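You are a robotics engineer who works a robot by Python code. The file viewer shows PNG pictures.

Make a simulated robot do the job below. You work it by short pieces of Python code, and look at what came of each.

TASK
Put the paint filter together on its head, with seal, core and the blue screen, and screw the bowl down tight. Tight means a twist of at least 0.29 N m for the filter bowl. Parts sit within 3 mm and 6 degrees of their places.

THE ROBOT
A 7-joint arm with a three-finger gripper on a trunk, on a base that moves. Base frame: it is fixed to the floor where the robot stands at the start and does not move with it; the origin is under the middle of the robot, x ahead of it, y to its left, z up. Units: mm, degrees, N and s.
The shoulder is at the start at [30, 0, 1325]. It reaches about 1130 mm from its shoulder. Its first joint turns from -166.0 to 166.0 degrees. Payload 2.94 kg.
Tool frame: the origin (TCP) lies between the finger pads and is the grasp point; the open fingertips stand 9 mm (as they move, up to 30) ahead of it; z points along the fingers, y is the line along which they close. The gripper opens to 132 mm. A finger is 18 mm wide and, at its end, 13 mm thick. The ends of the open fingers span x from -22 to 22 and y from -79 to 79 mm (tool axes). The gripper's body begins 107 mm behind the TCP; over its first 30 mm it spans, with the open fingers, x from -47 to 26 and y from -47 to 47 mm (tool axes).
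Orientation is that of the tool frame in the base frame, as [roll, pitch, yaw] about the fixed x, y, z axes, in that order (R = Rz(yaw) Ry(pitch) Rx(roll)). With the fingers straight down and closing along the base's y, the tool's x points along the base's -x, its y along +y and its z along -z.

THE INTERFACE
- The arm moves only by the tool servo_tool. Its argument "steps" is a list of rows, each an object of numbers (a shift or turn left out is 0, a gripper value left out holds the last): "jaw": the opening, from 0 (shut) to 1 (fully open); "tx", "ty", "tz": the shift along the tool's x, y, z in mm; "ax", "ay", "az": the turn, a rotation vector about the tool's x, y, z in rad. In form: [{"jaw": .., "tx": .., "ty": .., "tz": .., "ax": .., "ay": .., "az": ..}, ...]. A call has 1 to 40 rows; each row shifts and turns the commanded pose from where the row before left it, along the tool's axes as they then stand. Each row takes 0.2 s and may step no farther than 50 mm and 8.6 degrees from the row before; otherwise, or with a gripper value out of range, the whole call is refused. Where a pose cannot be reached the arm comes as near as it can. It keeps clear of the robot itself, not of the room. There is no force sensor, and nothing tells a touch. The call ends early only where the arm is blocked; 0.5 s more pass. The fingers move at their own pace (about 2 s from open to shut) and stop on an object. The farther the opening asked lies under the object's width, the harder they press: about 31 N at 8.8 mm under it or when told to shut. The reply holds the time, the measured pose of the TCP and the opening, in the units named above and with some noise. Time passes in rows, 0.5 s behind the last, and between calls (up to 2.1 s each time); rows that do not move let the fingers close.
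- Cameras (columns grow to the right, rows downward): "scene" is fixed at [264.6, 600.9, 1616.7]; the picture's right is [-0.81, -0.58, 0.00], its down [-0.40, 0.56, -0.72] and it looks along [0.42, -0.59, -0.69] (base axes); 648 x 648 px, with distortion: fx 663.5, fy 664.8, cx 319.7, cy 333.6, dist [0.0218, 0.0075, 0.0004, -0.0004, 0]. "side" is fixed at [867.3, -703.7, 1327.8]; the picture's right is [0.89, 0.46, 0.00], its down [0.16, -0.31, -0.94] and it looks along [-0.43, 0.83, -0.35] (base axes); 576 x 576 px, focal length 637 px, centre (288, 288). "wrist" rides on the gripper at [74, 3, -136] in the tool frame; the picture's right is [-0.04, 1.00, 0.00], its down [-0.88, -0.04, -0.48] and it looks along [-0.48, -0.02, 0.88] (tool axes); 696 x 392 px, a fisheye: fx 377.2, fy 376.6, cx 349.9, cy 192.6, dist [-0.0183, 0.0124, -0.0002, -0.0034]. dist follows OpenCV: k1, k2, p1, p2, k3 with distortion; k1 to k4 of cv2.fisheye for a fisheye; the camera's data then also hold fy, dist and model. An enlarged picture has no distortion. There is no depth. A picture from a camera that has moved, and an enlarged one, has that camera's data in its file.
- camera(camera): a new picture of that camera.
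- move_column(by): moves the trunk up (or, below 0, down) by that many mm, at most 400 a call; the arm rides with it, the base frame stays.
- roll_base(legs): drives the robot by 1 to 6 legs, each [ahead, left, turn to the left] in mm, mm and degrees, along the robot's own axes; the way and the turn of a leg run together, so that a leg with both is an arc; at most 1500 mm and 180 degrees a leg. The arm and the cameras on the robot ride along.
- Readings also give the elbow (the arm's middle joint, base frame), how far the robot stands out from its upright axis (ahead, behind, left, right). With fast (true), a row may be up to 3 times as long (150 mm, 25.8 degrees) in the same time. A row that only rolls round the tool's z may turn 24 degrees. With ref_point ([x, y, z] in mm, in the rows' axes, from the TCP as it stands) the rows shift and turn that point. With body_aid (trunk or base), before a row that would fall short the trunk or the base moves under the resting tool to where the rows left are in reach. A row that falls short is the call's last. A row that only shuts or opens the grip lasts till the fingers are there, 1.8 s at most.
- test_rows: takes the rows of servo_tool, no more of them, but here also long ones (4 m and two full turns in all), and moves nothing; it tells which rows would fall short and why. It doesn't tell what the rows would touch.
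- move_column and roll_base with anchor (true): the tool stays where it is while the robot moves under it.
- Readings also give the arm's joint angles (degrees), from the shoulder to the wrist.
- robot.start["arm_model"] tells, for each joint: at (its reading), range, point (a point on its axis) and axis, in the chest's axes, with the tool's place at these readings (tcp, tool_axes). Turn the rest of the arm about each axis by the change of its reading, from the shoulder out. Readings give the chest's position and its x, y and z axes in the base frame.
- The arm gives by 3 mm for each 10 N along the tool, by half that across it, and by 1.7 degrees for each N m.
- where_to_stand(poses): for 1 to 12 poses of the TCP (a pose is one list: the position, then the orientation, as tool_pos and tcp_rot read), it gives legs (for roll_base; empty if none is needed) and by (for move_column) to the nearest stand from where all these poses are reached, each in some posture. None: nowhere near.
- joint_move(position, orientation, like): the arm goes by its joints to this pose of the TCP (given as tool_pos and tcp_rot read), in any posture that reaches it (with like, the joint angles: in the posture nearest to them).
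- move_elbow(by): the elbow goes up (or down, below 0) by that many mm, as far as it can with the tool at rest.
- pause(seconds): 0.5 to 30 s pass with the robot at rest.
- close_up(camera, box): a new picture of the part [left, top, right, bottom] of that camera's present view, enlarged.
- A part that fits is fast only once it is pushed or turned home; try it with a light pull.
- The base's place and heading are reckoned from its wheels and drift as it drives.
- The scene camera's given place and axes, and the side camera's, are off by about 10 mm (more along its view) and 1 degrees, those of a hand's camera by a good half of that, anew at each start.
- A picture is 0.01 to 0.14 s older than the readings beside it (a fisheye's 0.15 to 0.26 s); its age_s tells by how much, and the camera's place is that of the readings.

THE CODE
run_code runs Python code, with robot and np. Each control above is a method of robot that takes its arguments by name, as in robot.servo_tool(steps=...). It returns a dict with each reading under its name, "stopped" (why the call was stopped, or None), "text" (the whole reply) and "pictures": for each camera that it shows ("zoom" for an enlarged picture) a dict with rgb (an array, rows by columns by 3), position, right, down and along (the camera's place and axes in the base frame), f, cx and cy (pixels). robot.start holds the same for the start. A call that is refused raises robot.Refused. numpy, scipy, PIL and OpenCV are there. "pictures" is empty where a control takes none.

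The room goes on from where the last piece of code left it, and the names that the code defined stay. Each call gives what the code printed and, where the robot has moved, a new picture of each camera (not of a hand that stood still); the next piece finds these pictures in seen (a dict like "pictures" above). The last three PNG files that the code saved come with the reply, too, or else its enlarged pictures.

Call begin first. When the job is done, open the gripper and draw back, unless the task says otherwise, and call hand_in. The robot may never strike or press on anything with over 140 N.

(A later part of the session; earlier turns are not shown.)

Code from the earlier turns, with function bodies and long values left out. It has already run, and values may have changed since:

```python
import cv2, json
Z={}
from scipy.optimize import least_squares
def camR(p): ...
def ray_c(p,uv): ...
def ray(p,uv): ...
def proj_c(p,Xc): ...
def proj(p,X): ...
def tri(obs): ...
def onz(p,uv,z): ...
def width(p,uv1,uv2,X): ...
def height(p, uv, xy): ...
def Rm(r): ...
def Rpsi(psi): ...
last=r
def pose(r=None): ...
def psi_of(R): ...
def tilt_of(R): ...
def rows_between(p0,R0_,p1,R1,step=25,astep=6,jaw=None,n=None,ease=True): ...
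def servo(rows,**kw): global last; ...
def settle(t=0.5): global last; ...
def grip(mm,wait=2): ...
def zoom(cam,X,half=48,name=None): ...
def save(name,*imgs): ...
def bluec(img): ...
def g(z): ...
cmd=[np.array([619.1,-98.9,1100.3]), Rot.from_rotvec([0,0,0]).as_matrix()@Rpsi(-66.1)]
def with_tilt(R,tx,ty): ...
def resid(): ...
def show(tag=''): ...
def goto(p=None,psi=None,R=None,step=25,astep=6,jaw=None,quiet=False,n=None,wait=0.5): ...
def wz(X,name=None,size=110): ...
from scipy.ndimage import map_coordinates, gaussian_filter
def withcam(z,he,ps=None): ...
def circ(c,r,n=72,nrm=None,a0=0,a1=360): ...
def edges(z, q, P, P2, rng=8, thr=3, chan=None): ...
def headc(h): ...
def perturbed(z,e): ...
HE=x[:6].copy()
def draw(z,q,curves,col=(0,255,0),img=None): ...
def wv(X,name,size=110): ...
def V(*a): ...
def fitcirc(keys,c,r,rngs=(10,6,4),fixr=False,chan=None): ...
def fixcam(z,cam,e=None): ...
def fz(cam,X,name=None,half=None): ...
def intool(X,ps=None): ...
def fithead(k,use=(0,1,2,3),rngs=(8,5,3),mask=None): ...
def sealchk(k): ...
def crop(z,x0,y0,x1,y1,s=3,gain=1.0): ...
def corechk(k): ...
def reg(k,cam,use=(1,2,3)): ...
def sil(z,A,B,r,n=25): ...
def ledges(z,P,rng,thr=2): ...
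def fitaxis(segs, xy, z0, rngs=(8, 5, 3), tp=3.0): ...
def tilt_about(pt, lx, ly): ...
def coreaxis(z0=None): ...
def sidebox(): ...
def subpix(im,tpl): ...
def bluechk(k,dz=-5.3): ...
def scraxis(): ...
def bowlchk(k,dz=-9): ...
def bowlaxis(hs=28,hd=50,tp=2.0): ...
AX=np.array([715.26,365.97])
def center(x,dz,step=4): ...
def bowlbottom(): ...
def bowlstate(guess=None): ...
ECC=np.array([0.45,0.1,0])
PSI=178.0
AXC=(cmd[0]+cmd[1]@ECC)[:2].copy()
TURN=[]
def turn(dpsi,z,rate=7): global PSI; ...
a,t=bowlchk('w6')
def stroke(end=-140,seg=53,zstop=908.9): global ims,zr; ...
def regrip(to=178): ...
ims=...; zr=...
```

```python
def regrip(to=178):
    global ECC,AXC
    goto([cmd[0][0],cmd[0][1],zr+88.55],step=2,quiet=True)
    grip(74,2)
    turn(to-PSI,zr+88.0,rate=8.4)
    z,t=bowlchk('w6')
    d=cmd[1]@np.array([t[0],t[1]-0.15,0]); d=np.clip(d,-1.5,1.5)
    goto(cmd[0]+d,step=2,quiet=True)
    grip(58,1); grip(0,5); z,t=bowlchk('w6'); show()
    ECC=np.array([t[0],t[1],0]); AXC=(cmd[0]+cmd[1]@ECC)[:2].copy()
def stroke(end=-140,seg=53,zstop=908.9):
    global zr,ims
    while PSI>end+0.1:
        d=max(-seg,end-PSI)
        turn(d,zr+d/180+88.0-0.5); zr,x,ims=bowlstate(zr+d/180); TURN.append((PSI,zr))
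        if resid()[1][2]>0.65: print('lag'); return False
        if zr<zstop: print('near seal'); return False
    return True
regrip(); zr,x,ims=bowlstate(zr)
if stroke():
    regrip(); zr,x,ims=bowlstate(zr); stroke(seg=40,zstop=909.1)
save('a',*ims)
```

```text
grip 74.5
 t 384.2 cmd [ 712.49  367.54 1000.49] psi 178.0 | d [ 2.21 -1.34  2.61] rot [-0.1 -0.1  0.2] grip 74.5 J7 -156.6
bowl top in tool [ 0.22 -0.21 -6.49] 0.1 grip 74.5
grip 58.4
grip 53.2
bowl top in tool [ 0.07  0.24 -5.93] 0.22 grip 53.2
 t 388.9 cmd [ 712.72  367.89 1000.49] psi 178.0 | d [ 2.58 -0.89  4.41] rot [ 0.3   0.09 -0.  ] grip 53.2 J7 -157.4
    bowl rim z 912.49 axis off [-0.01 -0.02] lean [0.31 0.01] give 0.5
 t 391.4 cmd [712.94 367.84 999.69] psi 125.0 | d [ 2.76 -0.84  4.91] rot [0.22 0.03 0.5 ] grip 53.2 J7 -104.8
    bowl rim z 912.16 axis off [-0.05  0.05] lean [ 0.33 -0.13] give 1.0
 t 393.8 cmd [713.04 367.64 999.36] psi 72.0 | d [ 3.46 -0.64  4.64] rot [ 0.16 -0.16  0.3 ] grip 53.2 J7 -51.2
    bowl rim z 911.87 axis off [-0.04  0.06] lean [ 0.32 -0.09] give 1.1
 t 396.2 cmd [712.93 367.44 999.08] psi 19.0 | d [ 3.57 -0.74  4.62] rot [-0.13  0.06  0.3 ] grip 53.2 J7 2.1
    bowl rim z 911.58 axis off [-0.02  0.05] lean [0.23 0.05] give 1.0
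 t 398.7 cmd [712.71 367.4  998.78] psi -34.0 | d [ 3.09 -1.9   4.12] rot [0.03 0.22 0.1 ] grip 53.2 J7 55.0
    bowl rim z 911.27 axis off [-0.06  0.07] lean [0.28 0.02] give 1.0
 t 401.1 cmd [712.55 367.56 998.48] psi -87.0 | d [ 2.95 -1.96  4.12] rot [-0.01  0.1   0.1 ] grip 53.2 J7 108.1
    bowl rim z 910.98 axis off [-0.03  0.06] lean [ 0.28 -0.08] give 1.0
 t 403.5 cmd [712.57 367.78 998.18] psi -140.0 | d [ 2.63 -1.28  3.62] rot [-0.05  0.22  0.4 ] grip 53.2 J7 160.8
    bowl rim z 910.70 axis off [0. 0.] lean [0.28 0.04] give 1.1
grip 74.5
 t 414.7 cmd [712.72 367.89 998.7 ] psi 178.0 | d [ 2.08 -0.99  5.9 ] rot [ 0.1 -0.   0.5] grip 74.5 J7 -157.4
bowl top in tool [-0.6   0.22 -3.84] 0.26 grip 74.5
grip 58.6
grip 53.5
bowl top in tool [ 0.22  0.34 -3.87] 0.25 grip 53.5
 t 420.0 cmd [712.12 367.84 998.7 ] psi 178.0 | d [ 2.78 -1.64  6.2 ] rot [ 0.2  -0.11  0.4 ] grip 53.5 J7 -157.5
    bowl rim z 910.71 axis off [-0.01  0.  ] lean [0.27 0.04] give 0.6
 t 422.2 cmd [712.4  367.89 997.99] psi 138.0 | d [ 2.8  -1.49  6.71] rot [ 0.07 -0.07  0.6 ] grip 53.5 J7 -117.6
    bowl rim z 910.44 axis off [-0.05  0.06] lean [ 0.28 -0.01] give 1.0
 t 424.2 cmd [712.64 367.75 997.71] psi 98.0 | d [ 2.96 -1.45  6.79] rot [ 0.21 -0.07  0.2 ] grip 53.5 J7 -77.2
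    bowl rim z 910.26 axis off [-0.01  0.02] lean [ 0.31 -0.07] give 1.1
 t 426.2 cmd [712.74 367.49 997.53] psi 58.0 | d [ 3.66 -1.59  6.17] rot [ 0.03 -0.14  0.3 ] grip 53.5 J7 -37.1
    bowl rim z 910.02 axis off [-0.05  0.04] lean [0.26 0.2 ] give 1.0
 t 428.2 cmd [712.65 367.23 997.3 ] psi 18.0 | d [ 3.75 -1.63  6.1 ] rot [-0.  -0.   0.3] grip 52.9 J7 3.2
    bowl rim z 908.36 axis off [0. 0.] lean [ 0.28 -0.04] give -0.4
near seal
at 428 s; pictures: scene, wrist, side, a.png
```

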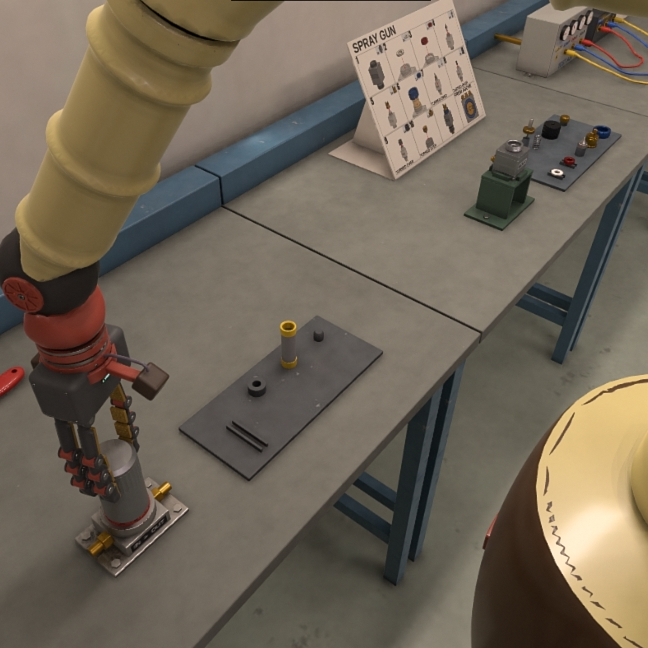

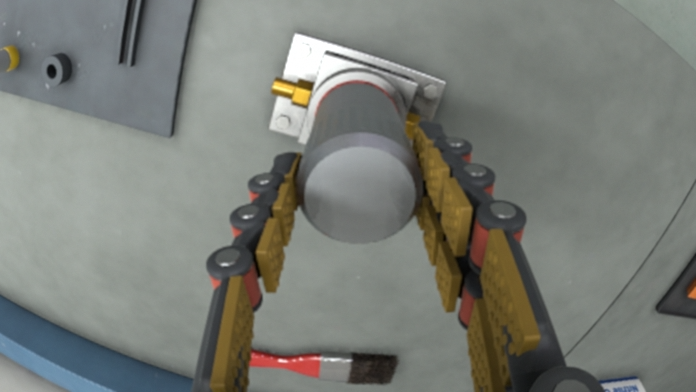

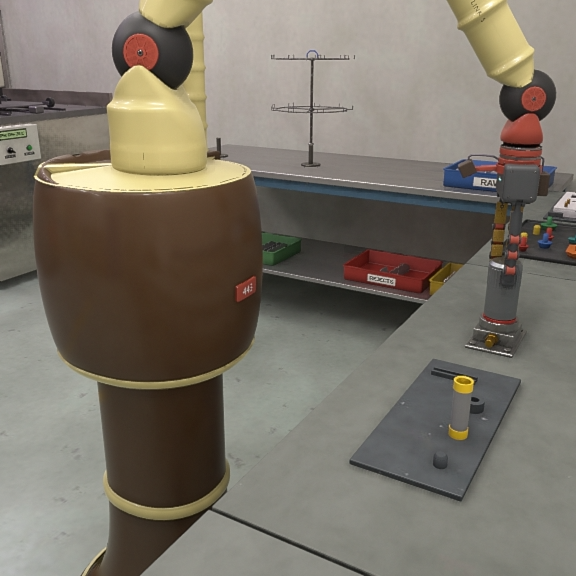

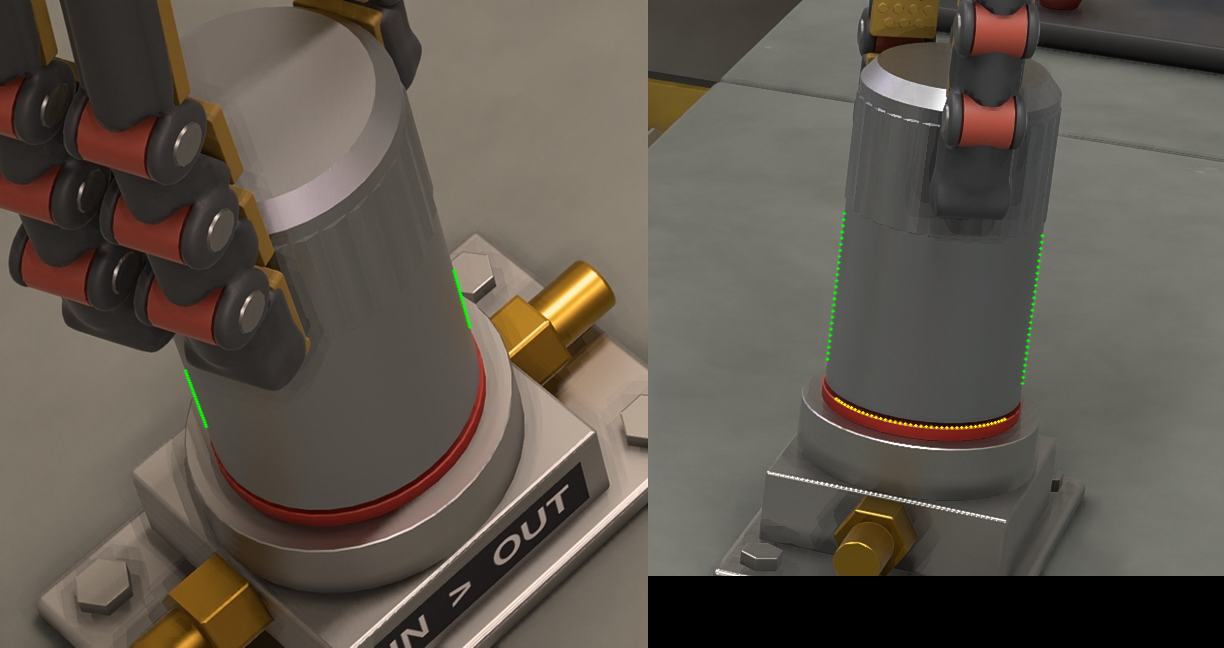

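```python
zr=909.8
def topz():
    b=fz('scene',[715.3,366,990],'t2'); zz=zr+97
    P=lambda q: circ([715.26+0.45,365.97,q],22.9,72)
    for rng in (6,3,2):
        e,nn,ok=edges(b,b,P(zz),None,rng)
        zz=least_squares(lambda q:((proj(b,P(q[0]))-e)*nn).sum(1)[ok],[zz],loss='cauchy',f_scale=0.4).x[0]
    return zz
print('top',topz())
def step(d,rate=7):
    global zr
    turn(d,cmd[0][2]+d/180,rate=rate); zr+=d/180; tz=topz(); lag=resid()[1][2]
    TURN.append((PSI,tz,lag)); print('    top %.2f  expected rim %.2f lag %.2f'%(tz,zr,lag)); return lag
for i in range(5):
    if step(-31.6)>0.8: break
else:
    goto(cmd[0]+[0,0,-1.5],step=2,quiet=True); grip(74,2); cmd[0][2]+=0
    turn(178-PSI,cmd[0][2],rate=8.4); z,t=bowlchk('w6',-4)
    d=np.clip(cmd[1]@np.array([t[0],t[1]-0.15,t[2]+8.0]),-5,5); print('shift',d)
    goto(cmd[0]+d,step=2); z,t=bowlchk('w6',-8)
    grip(58,1); grip(0,5); z,t=bowlchk('w6',-8); show()
    ECC=np.array([t[0],t[1],0]); AXC=(cmd[0]+cmd[1]@ECC)[:2].copy()
c=fz('side',[715.3,366,940],'t1'); save('a',crop(c,140,340,420,480,3,1.4)); save('b',Z['w6'])
```

```text
top 1007.378644796935
 t 430.0 cmd [712.47 367.1  997.13] psi -13.6 | d [ 3.73 -1.7   6.17] rot [-0.14 -0.17  0.3 ] grip 52.9 J7 34.7
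    top 1007.14  expected rim 909.62 lag 0.30
 t 431.8 cmd [712.25 367.08 996.95] psi -45.2 | d [ 3.25 -1.58  5.45] rot [-0.21  0.07  0.4 ] grip 52.9 J7 66.4
    top 1006.95  expected rim 909.45 lag 0.40
 t 433.7 cmd [712.05 367.19 996.78] psi -76.8 | d [ 3.15 -1.69  5.42] rot [-0.12  0.07  0.1 ] grip 52.9 J7 98.1
    top 1006.77  expected rim 909.27 lag 0.10
 t 435.4 cmd [711.94 367.38 996.6 ] psi -108.4 | d [ 3.16 -1.58  5.5 ] rot [-0.25  0.19  0.4 ] grip 52.9 J7 129.5
    top 1006.62  expected rim 909.10 lag 0.40
 t 437.3 cmd [711.94 367.6  996.42] psi -140.0 | d [ 3.66 -0.9   5.78] rot [0.08 0.06 0.3 ] grip 52.9 J7 160.7
    top 1006.47  expected rim 908.92 lag 0.30
grip 74.4
 t 448.6 cmd [712.12 367.84 994.92] psi 178.0 | d [ 1.08 -1.34  7.38] rot [0.11 0.2  0.2 ] grip 74.4 J7 -157.0
bowl top in tool [ 0.46 -0.1  -4.12] 0.22 grip 74.4
shift [ 0.47  0.23 -3.88]
 t 450.0 cmd [712.59 368.07 991.05] psi 178.0 | d [ 3.21 -1.97  7.55] rot [0.11 0.2  0.1 ] grip 74.4 J7 -157.0
bowl top in tool [-0.31 -0.24 -7.73] 0.2 grip 74.4
grip 58.4
grip 52.9
bowl top in tool [-0.24  0.37 -7.77] 0.2 grip 52.9
 t 454.1 cmd [712.59 368.07 991.05] psi 178.0 | d [ 2.51 -2.57  8.35] rot [0.21 0.29 0.2 ] grip 52.9 J7 -157.3
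at 454 s; pictures: scene, wrist, side, a.png, b.png
```

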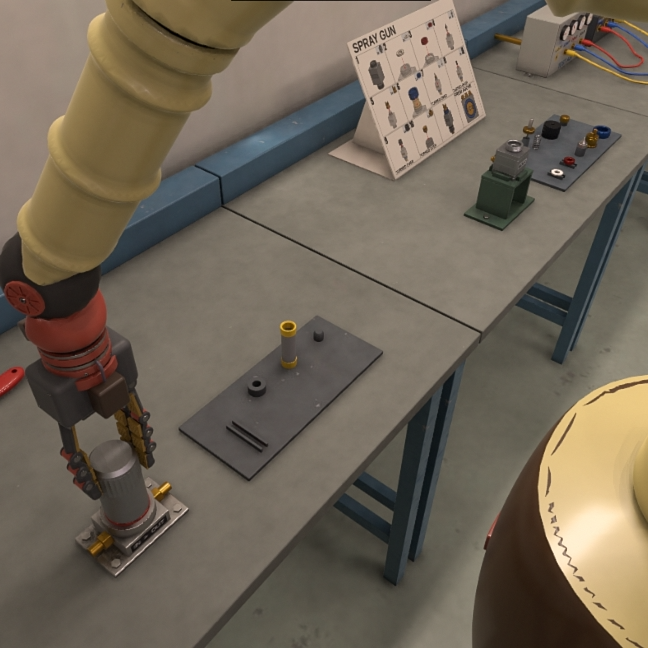

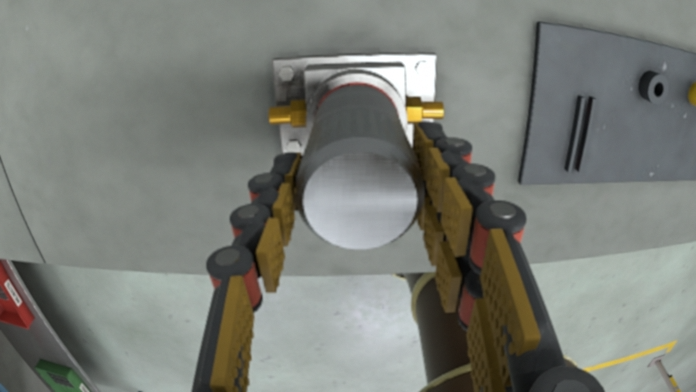

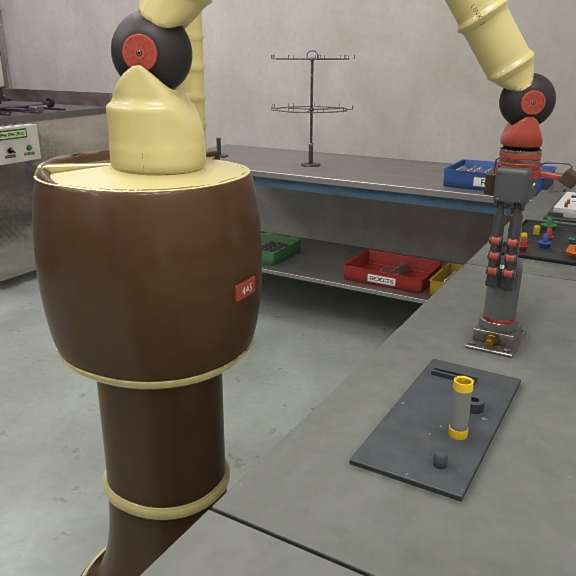

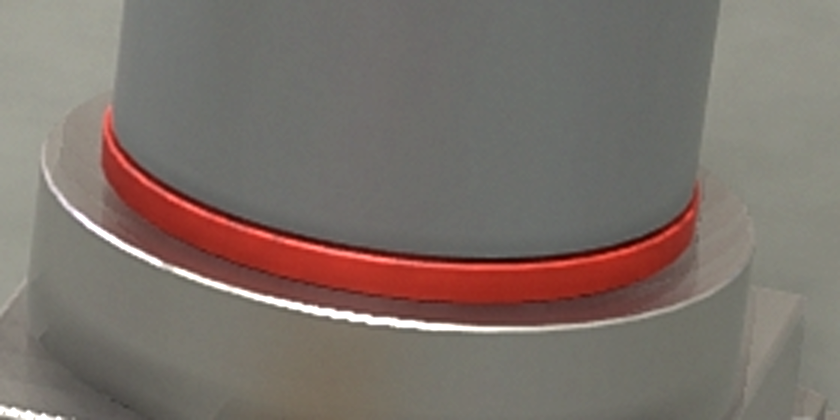

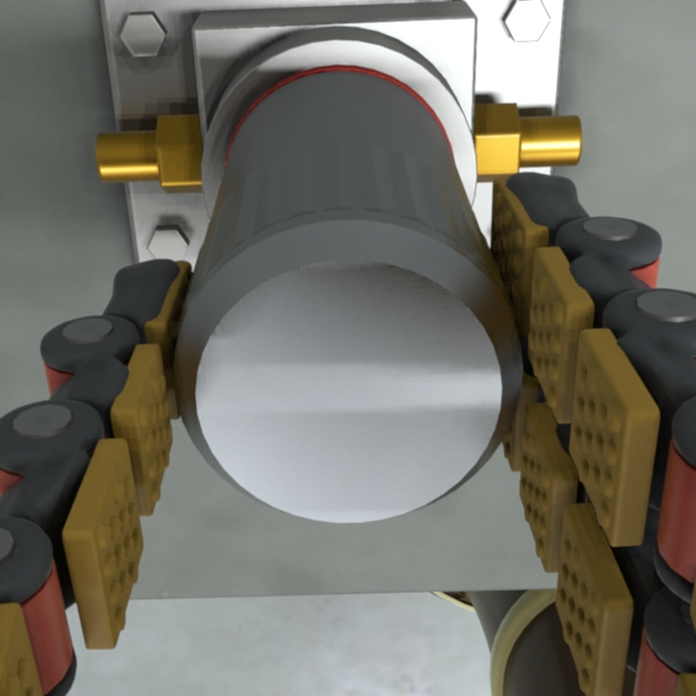

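```python
def knurl():
    z=robot.close_up(camera='wrist',box=[298,85,418,205])['pictures']['zoom']; return z
K=[(PSI,knurl())]
while PSI>-100:
    d=-15 if PSI>95 else -6
    lag=step(d,rate=5 if PSI>95 else 3); K.append((PSI,knurl()))
    if lag>0.75: break
c=fz('side',[715.3,366,940],'t1'); save('a',crop(c,140,340,420,480,3,1.4)); save('b',K[-2][1],K[-1][1])
```

```text
t 455.6 cmd [712.68 367.99 990.96] psi 163.0 | d [ 2.52 -2.49  8.34] rot [0.09 0.29 0.3 ] grip 52.9 J7 -142.7
    top 1006.33  expected rim 908.84 lag 0.30
 t 457.0 cmd [712.74 367.9  990.88] psi 148.0 | d [ 2.56 -2.4   8.32] rot [0.33 0.15 0.2 ] grip 52.9 J7 -127.6
    top 1006.26  expected rim 908.76 lag 0.20
 t 458.4 cmd [712.78 367.79 990.8 ] psi 133.0 | d [ 2.52 -2.39  8.3 ] rot [0.21 0.06 0.2 ] grip 52.9 J7 -112.5
    top 1006.17  expected rim 908.67 lag 0.20
 t 459.8 cmd [712.78 367.67 990.71] psi 118.0 | d [ 2.62 -2.27  8.39] rot [0.22 0.01 0.4 ] grip 52.9 J7 -97.4
    top 1006.07  expected rim 908.59 lag 0.40
 t 461.2 cmd [712.76 367.56 990.63] psi 103.0 | d [ 2.64 -2.16  8.37] rot [ 0.12 -0.07  0.3 ] grip 52.9 J7 -82.1
    top 1005.98  expected rim 908.51 lag 0.30
 t 462.6 cmd [712.71 367.46 990.55] psi 88.0 | d [ 2.69 -2.16  8.35] rot [-0.  -0.1  0.3] grip 52.9 J7 -67.0
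    top 1005.93  expected rim 908.42 lag 0.30
 t 463.8 cmd [712.68 367.42 990.51] psi 82.0 | d [ 2.82 -2.12  8.39] rot [-0.21 -0.07  0.3 ] grip 52.9 J7 -60.9
    top 1005.80  expected rim 908.39 lag 0.30
 t 464.9 cmd [712.65 367.38 990.48] psi 76.0 | d [ 3.05 -0.98  8.52] rot [-0.02 -0.1   0.5 ] grip 52.9 J7 -55.0
    top 1005.80  expected rim 908.36 lag 0.50
 t 466.0 cmd [712.61 367.35 990.45] psi 70.0 | d [ 3.09 -1.05  8.55] rot [-0.13 -0.06  0.4 ] grip 52.9 J7 -48.9
    top 1005.83  expected rim 908.32 lag 0.40
 t 467.1 cmd [712.58 367.33 990.41] psi 64.0 | d [ 3.12 -1.03  8.59] rot [-0.27  0.13  0.5 ] grip 52.9 J7 -42.9
    top 1005.80  expected rim 908.29 lag 0.50
 t 468.2 cmd [712.54 367.31 990.38] psi 58.0 | d [ 3.16 -1.01  8.52] rot [-0.17  0.11  0.5 ] grip 52.9 J7 -37.0
    top 1005.78  expected rim 908.26 lag 0.50
 t 469.3 cmd [712.49 367.29 990.35] psi 52.0 | d [ 3.11 -1.09  8.55] rot [ 0.02 -0.14  0.7 ] grip 52.9 J7 -31.3
    top 1005.74  expected rim 908.22 lag 0.70
 t 470.5 cmd [712.45 367.27 990.31] psi 46.0 | d [ 3.25 -1.07  8.59] rot [-0.14 -0.    0.2 ] grip 52.9 J7 -24.7
    top 1005.77  expected rim 908.19 lag 0.20
 t 471.6 cmd [712.4  367.27 990.28] psi 40.0 | d [ 3.2  -1.17  8.62] rot [-0.08 -0.06  0.4 ] grip 52.9 J7 -19.1
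    top 1005.74  expected rim 908.16 lag 0.40
 t 472.8 cmd [712.36 367.26 990.25] psi 34.0 | d [ 3.24 -1.16  8.55] rot [-0.17 -0.11  0.5 ] grip 52.9 J7 -13.1
    top 1005.71  expected rim 908.12 lag 0.50
 t 474.1 cmd [712.31 367.26 990.21] psi 28.0 | d [ 3.39 -1.16  8.59] rot [-0.18  0.13  0.4 ] grip 52.9 J7 -7.0
    top 1005.66  expected rim 908.09 lag 0.40
 t 475.3 cmd [712.26 367.27 990.18] psi 22.0 | d [ 3.34 -1.27  8.62] rot [-0.09 -0.04  0.6 ] grip 52.9 J7 -1.2
    top 1005.63  expected rim 908.06 lag 0.60
 t 476.4 cmd [712.22 367.28 990.15] psi 16.0 | d [ 3.38 -1.28  8.65] rot [-0.1  -0.03  0.8 ] grip 52.9 J7 4.6
    top 1005.69  expected rim 908.02 lag 0.80
at 476 s; pictures: scene, wrist, side, a.png, b.png
```

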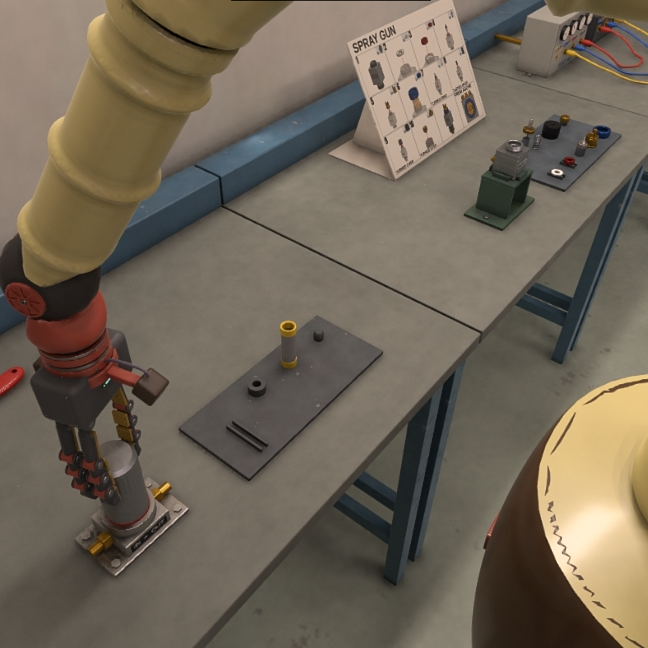

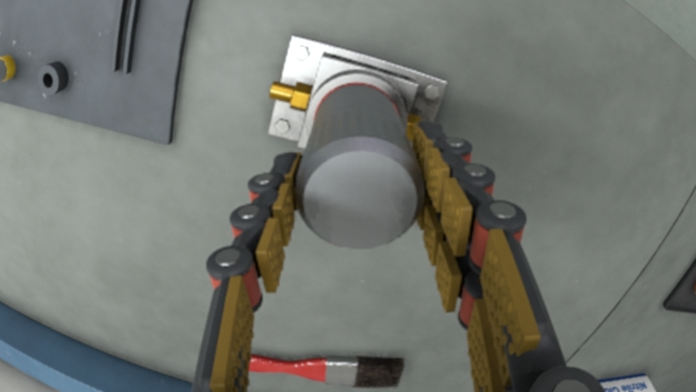

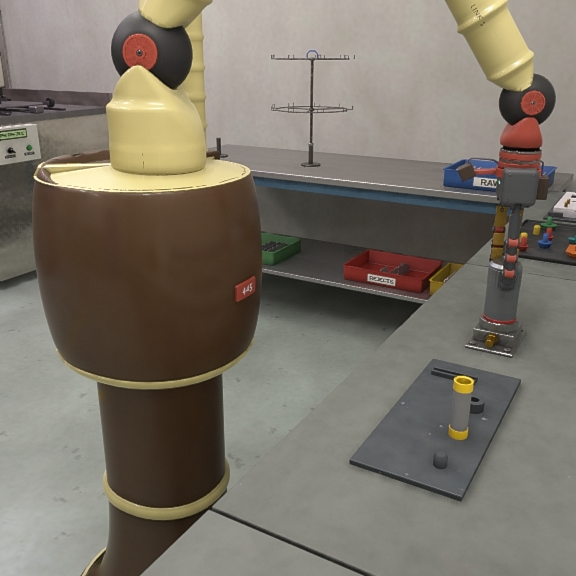

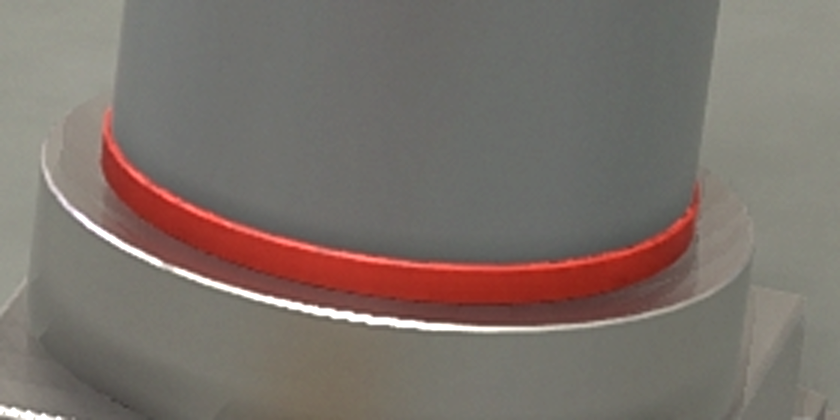

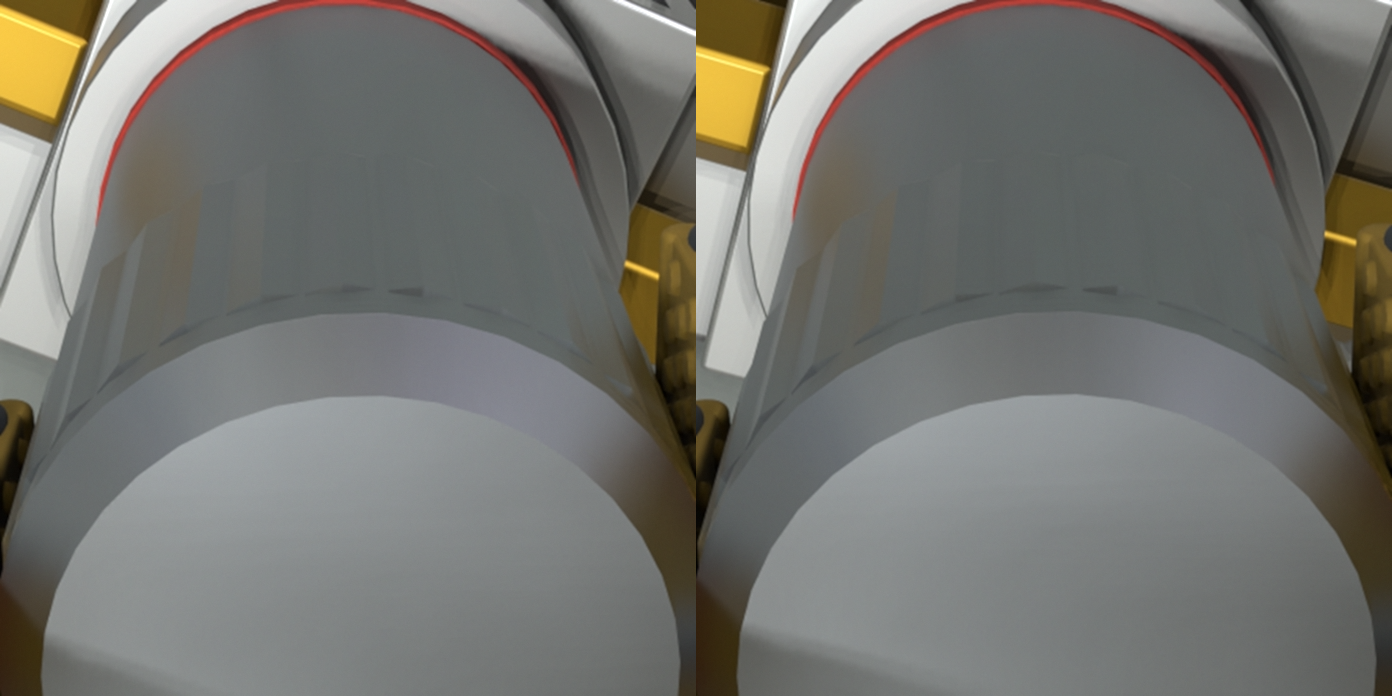

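```python
kref=K[-1][1]; ktpl=g(kref)[278:304,320:470]; ktpl=ktpl-gaussian_filter(ktpl,6)
def slip():
    z=knurl(); K.append((PSI,z)); im=g(z)[262:320,270:520]; im=im-gaussian_filter(im,6)
    q,mx=subpix(im,ktpl); return (q[0]-50)/6.3,mx
for i in range(14):
    lag=step(-2,rate=1); s_,mx=slip(); print('    slip deg %.2f (%.2f)'%(s_,mx))
    if lag>1.55 or abs(s_)>4: break
c=fz('side',[715.3,366,940],'t1'); save('a',crop(c,140,340,420,480,3,1.4)); save('b',kref,K[-1][1])
```

```text
t 477.5 cmd [712.2  367.28 990.14] psi 14.0 | d [ 3.5  -1.18  8.66] rot [-0.12  0.07  0.9 ] grip 52.9 J7 6.6
    top 1005.66  expected rim 908.01 lag 0.90
    slip deg -0.31 (0.89)
 t 478.5 cmd [712.19 367.29 990.12] psi 12.0 | d [ 3.61 -1.19  8.68] rot [-0.1  -0.02  1.  ] grip 52.9 J7 8.4
    top 1005.61  expected rim 908.00 lag 1.00
    slip deg -0.71 (0.87)
 t 479.6 cmd [712.18 367.29 990.11] psi 10.0 | d [ 3.62 -1.29  8.69] rot [-0.1  -0.02  1.1 ] grip 52.9 J7 10.4
    top 1005.59  expected rim 907.99 lag 1.10
    slip deg -1.09 (0.83)
 t 480.7 cmd [712.16 367.3  990.1 ] psi 8.0 | d [ 3.54 -1.3   8.7 ] rot [-0.11  0.08  1.  ] grip 52.9 J7 12.3
    top 1005.60  expected rim 907.98 lag 1.00
    slip deg -1.64 (0.74)
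 t 481.9 cmd [712.15 367.31 990.09] psi 6.0 | d [ 3.25 -1.31  8.61] rot [-0.01  0.1   0.9 ] grip 52.9 J7 14.5
    top 1005.60  expected rim 907.97 lag 0.90
    slip deg -3.11 (0.63)
 t 483.0 cmd [712.13 367.31 990.08] psi 4.0 | d [ 3.67 -2.21  7.42] rot [-0.  -0.   0.8] grip 52.9 J7 16.5
    top 1005.60  expected rim 907.96 lag 0.80
    slip deg -4.62 (0.49)
at 483 s; pictures: scene, wrist, side, a.png, b.png
```

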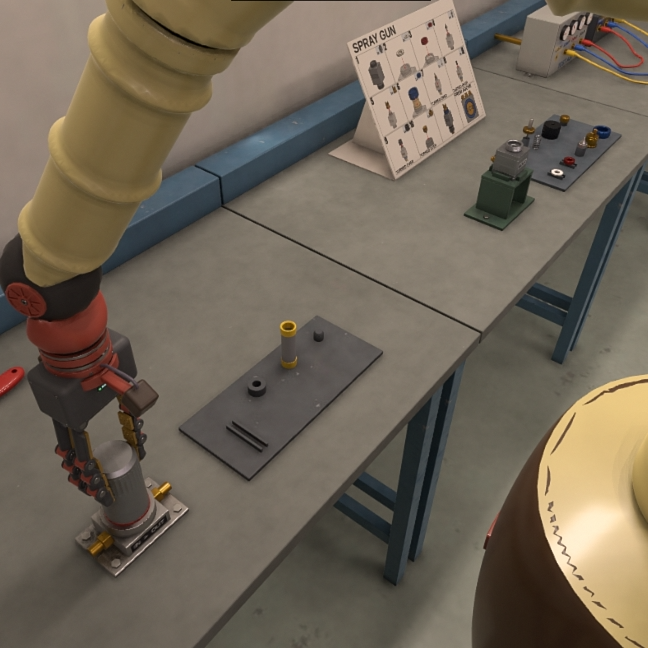

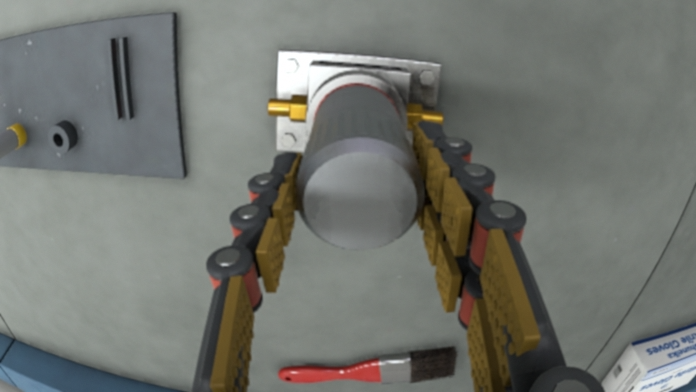

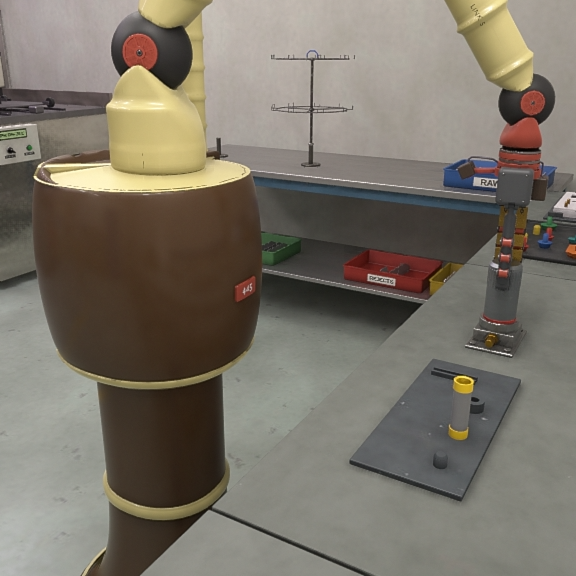

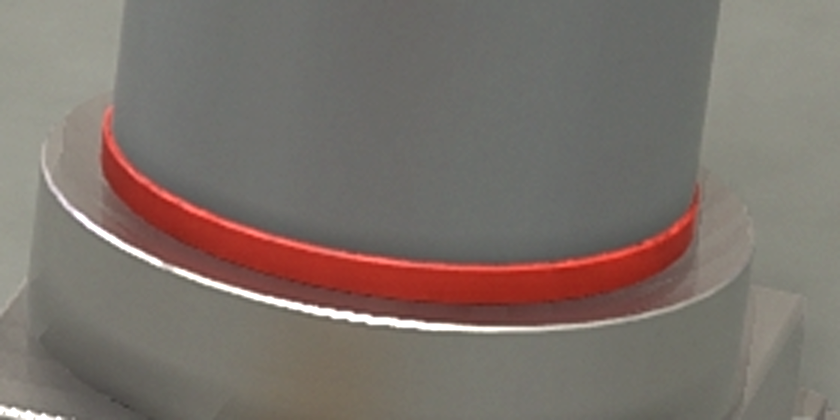

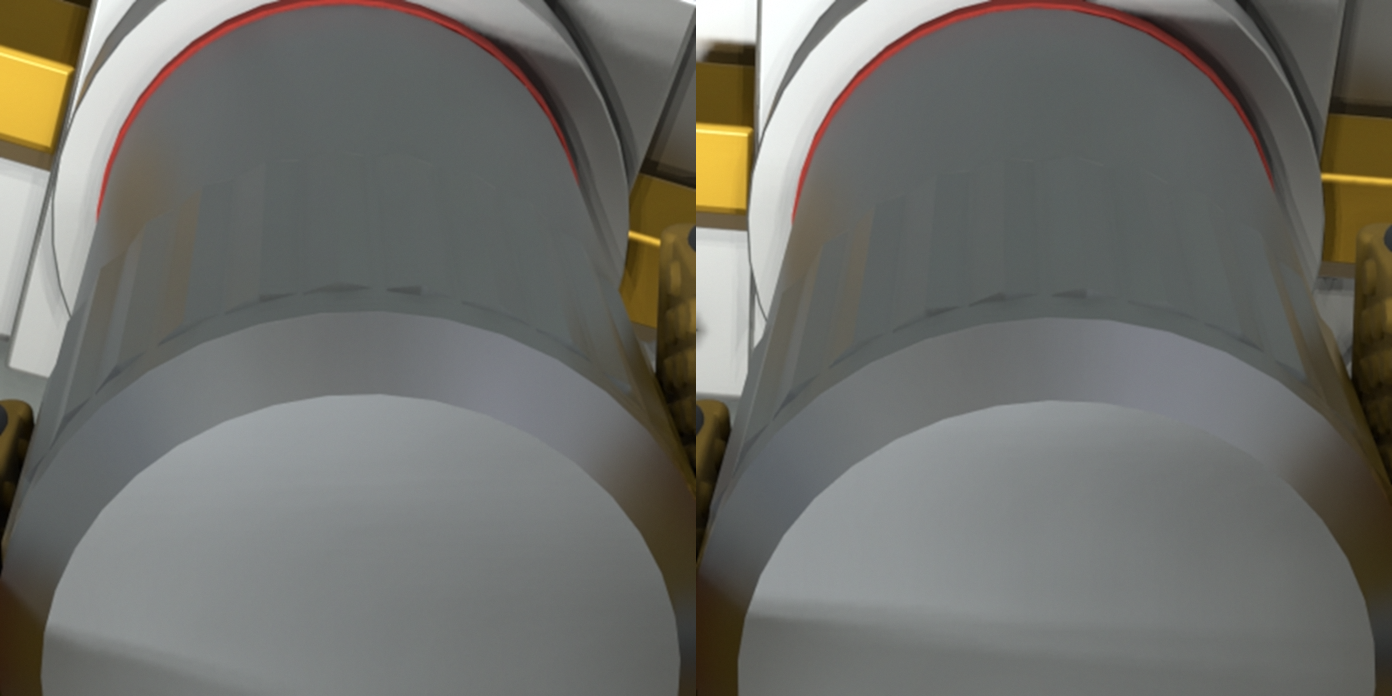

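```python
def wfull():
    return [robot.close_up(camera='wrist',box=b)['pictures']['zoom'] for b in ([255,40,365,150],[355,40,465,150],[20,20,200,200])]
def yawdiff(A,B):
    # rigid motion of the camera between two picture sets, from tracked points on known planes
    obs=[]
    for a,b,zp in zip(A,B,(868,868,868)):
        ga,gb=[cv2.cvtColor(q['rgb'],cv2.COLOR_RGB2GRAY) for q in (a,b)]
        ps=(np.array([715.3,366,998.]),Rpsi(PSI)); qa=withcam(a,HE,ps)
        pts=cv2.goodFeaturesToTrack(ga,150,0.01,8)
        p2,st,_=cv2.calcOpticalFlowPyrLK(ga,gb,pts,None,winSize=(21,21),maxLevel=3)
        p3,_,_=cv2.calcOpticalFlowPyrLK(gb,ga,p2,None,winSize=(21,21),maxLevel=3)
        for u,v,w,s in zip(pts[:,0],p2[:,0],p3[:,0],st[:,0]):
            X=onz(qa,u,zp); t=Rpsi(PSI).T@(X-ps[0])
            if s and np.linalg.norm(u-w)<0.4 and np.hypot(t[0],t[1])>48 and (t[0]>15 or abs(t[1])>110 or (t[1]<0 and t[0]>0)) and not (t[1]>30 and t[0]<25): obs.append((b,X,v))
    def f(e):
        pp=(ps[0]+[e[0],e[1],e[2]],Rpsi(PSI+e[3]))
        return np.concatenate([proj(withcam(b,HE,pp),X)[0]-v for b,X,v in obs])
    s=least_squares(f,np.zeros(4),loss='cauchy',f_scale=0.5)
    return s.x,len(obs),np.median(np.abs(s.fun))
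A=wfull()
grip(70,2); show(); B=wfull()
print('released',yawdiff(A,B))
turn(4,cmd[0][2],rate=2); turn(-2,cmd[0][2],rate=1); turn(-2,cmd[0][2],rate=1); C=wfull()
print('free, same approach',yawdiff(A,C))
```

```text
grip 70.5
 t 484.6 cmd [712.13 367.31 990.08] psi 4.0 | d [ 2.47 -0.61  9.12] rot [-0.1  -0.01  0.5 ] grip 70.5 J7 17.0
released (array([ 0.18,  0.32,  0.36, -0.56]), 108, np.float64(0.2221947243220086))
 t 485.8 cmd [712.16 367.3  990.08] psi 8.0 | d [ 2.34 -0.3   9.42] rot [-0.21  0.07  0.2 ] grip 70.5 J7 13.5
 t 486.9 cmd [712.15 367.31 990.08] psi 6.0 | d [ 2.05 -0.81  9.62] rot [-0.2  -0.02  0.3 ] grip 70.5 J7 15.3
 t 488.1 cmd [712.13 367.31 990.08] psi 4.0 | d [ 2.97 -1.01  7.92] rot [-0.31  0.08  0.4 ] grip 70.5 J7 17.2
free, same approach (array([ 0.06, -0.59,  1.82, -0.51]), 96, np.float64(0.3954899388576223))
at 488 s; pictures: scene, wrist, side, 809_zoom.png, 810_zoom.png, 811_zoom.png
```

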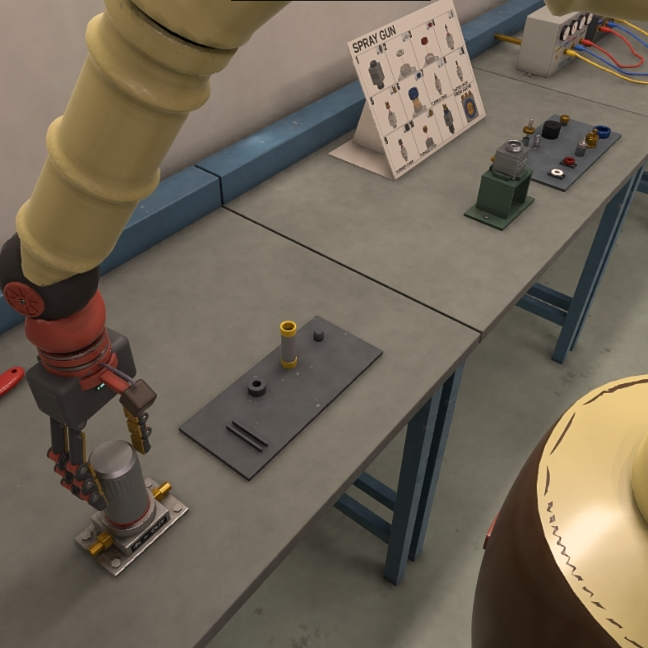

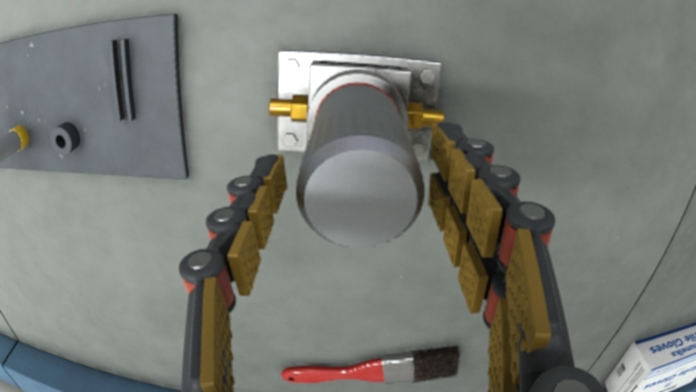

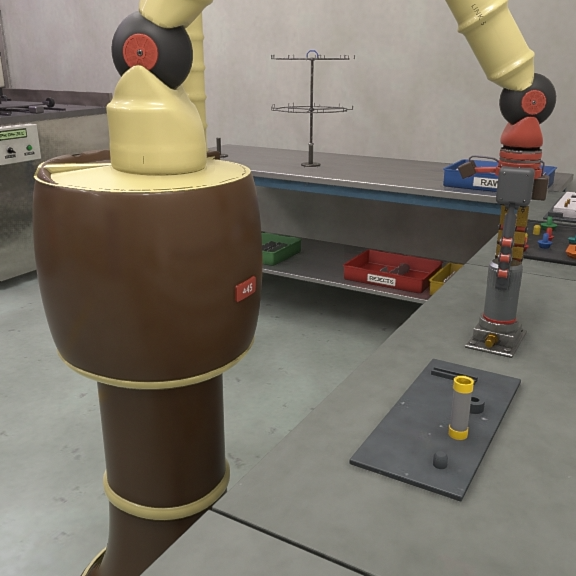

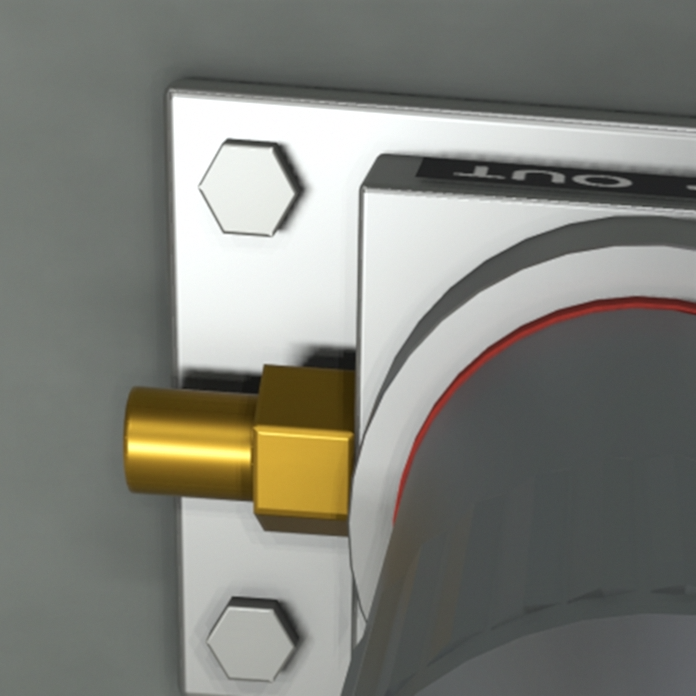

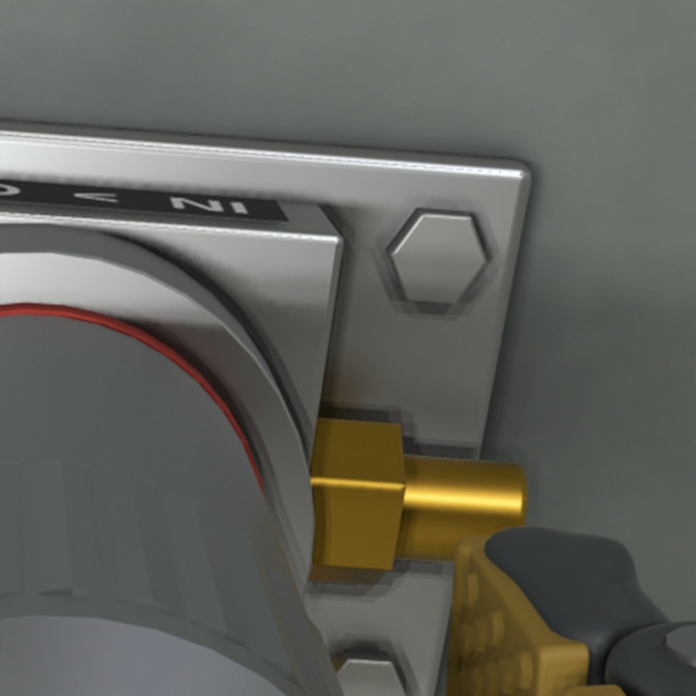

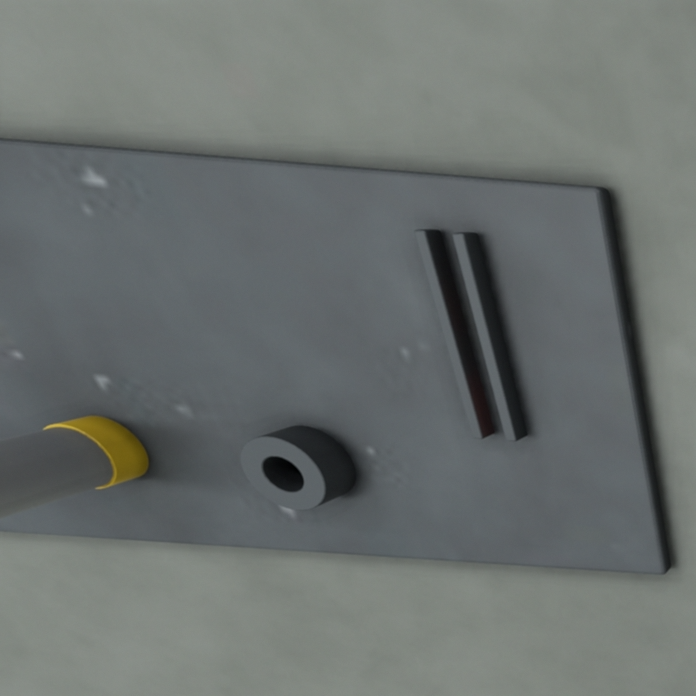

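```python
def bowlview(): return robot.close_up(camera='side',box=[456,240,552,336])['pictures']['zoom']
def tighten(n=8,d=-1.0):
    global ECC,AXC
    z,t=bowlchk('w6',-8)
    dd=np.clip(cmd[1]@np.array([t[0],t[1]-0.25,t[2]+7.0]),-3,3)
    goto(cmd[0]+dd,step=2,quiet=True); ECC=np.array([0,0.25,0]); AXC=(cmd[0]+cmd[1]@ECC)[:2].copy()
    turn(-2,cmd[0][2],rate=1)
    A=wfull(); 
    grip(58,1); grip(0,8); B=wfull(); e=yawdiff(A,B); lag=e[0][3]; print('closing',e); A=B
    k0=knurl(); kt=g(k0)[274:310,290:480]; kt=kt-gaussian_filter(kt,6)
    out=[]
    for i in range(n):
        servo([dict(az=float(np.radians(-d)))]); cmd[1]=Rpsi(PSI+d); globals()['PSI']=PSI+d; settle(0.5)
        B=wfull(); e,m,r_=yawdiff(A,B); lag+=e[3]-d; A=B
        z=knurl(); im=g(z)[258:326,240:530]; im=im-gaussian_filter(im,6); q,mx=subpix(im,kt); sl=-(q[0]-50)/6.3
        print('cmd %.1f lag %.2f (%.2f Nm) reading lag %.2f slip %.2f (%.2f) bowl turned %.2f grip %.1f'%((i+1)*d,lag,lag/1.7,resid()[1][2],sl,mx,-(i+1)*d-lag-sl,last['grip_width']))
        out.append(lag)
    return out
o=tighten(9)
save('a',knurl())
```

```text
bowl top in tool [ 0.15  0.61 -6.94] 0.33 grip 70.5
 t 490.3 cmd [711.95 367.66 990.02] psi 2.0 | d [ 2.55 -1.56  8.58] rot [0.1 0.1 0.2] grip 70.5 J7 18.9
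grip 58.5
grip 52.8
closing (array([ 0.26, -0.59,  0.24, -0.03]), 99, np.float64(0.18716599386232247))
cmd -1.0 lag 0.87 (0.51 Nm) reading lag 1.00 slip 0.02 (0.80) bowl turned 0.11 grip 52.8
cmd -2.0 lag 0.87 (0.51 Nm) reading lag 0.90 slip 0.87 (0.75) bowl turned 0.26 grip 52.8
cmd -3.0 lag 0.83 (0.49 Nm) reading lag 0.90 slip 1.82 (0.70) bowl turned 0.34 grip 52.8
cmd -4.0 lag 0.80 (0.47 Nm) reading lag 0.90 slip 2.51 (0.65) bowl turned 0.69 grip 52.8
cmd -5.0 lag 0.92 (0.54 Nm) reading lag 1.10 slip 3.38 (0.55) bowl turned 0.71 grip 52.8
cmd -6.0 lag 0.93 (0.55 Nm) reading lag 0.90 slip 4.20 (0.51) bowl turned 0.87 grip 52.8
cmd -7.0 lag 1.14 (0.67 Nm) reading lag 1.20 slip 4.74 (0.47) bowl turned 1.12 grip 52.8
cmd -8.0 lag 0.92 (0.54 Nm) reading lag 1.10 slip 5.09 (0.50) bowl turned 1.99 grip 52.8
cmd -9.0 lag 1.13 (0.67 Nm) reading lag 1.20 slip 5.45 (0.44) bowl turned 2.41 grip 52.8
at 503 s; pictures: scene, wrist, side, a.png
```

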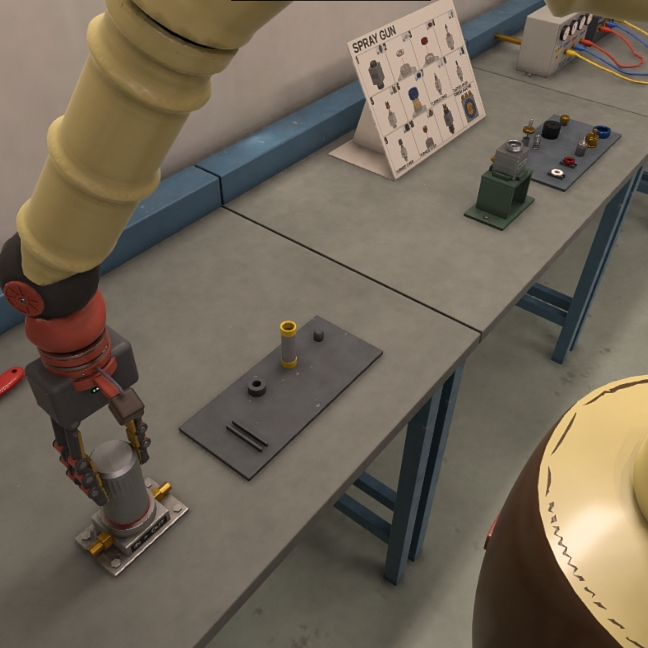

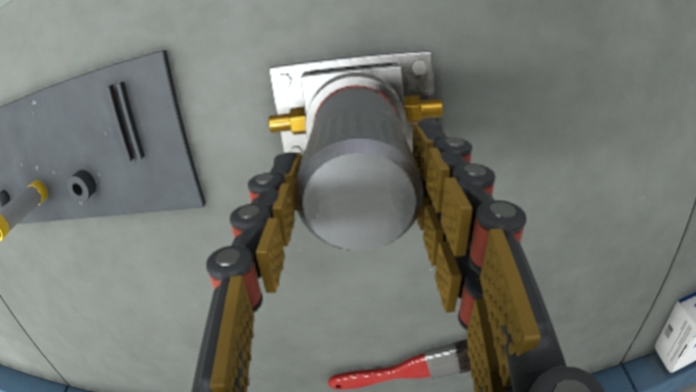

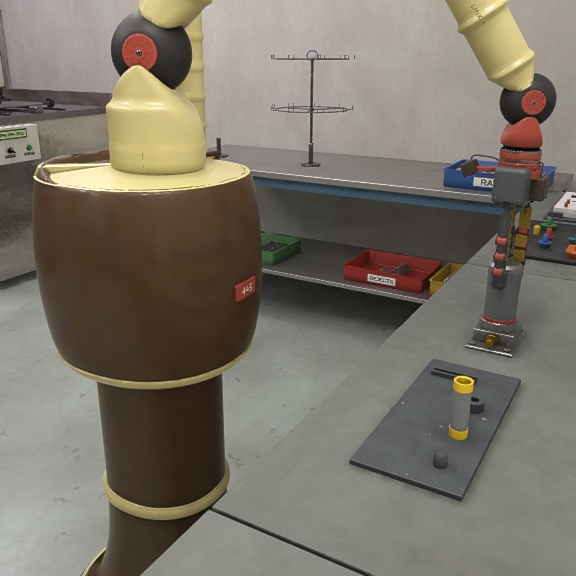

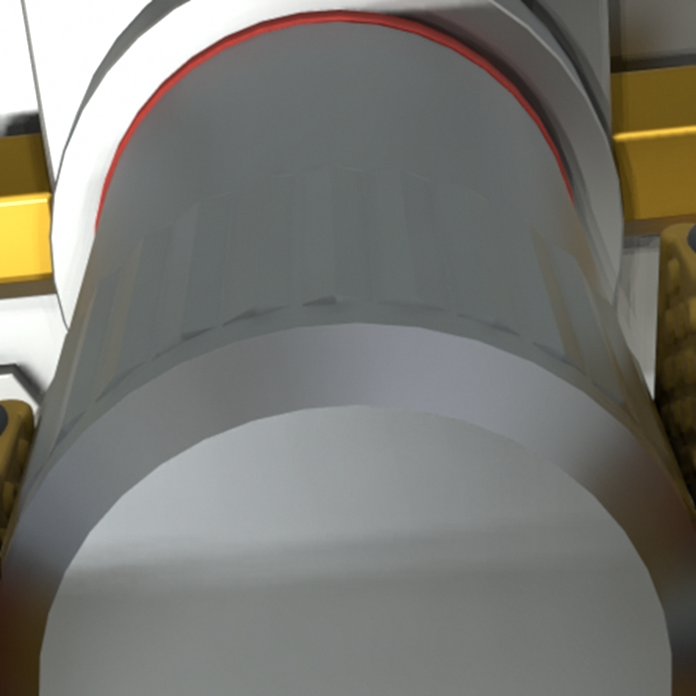

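```python
A=wfull(); v0=robot.close_up(camera='scene',box=[66,425,174,533])['pictures']['zoom']; k0=knurl()
grip(74,2); show(); B=wfull(); e=yawdiff(A,B); print('spring-back',e,'-> %.2f Nm'%(-e[0][3]/1.7))
v1=robot.close_up(camera='scene',box=[66,425,174,533])['pictures']['zoom']; k1=knurl()
kt=g(k0)[285:325,200:480]; kt=kt-gaussian_filter(kt,6); im=g(k1)[265:345,160:520]; im=im-gaussian_filter(im,6); q,mx=subpix(im,kt); print('knurl shift in wrist view deg %.2f'%(-(q[0]-40)/6.3),mx)
save('a',v0,v1)
```

```text
grip 74.4
 t 504.8 cmd [711.95 367.66 990.02] psi -7.0 | d [ 3.35 -0.16  8.48] rot [ 0.2  -0.02  0.1 ] grip 74.4 J7 27.6
spring-back (array([ 2.16,  1.3 , -1.21, -1.13]), 78, np.float64(0.4050289487954615)) -> 0.67 Nm
knurl shift in wrist view deg 3.35 0.636242687702179
at 505 s; pictures: scene, wrist, side, a.png
```

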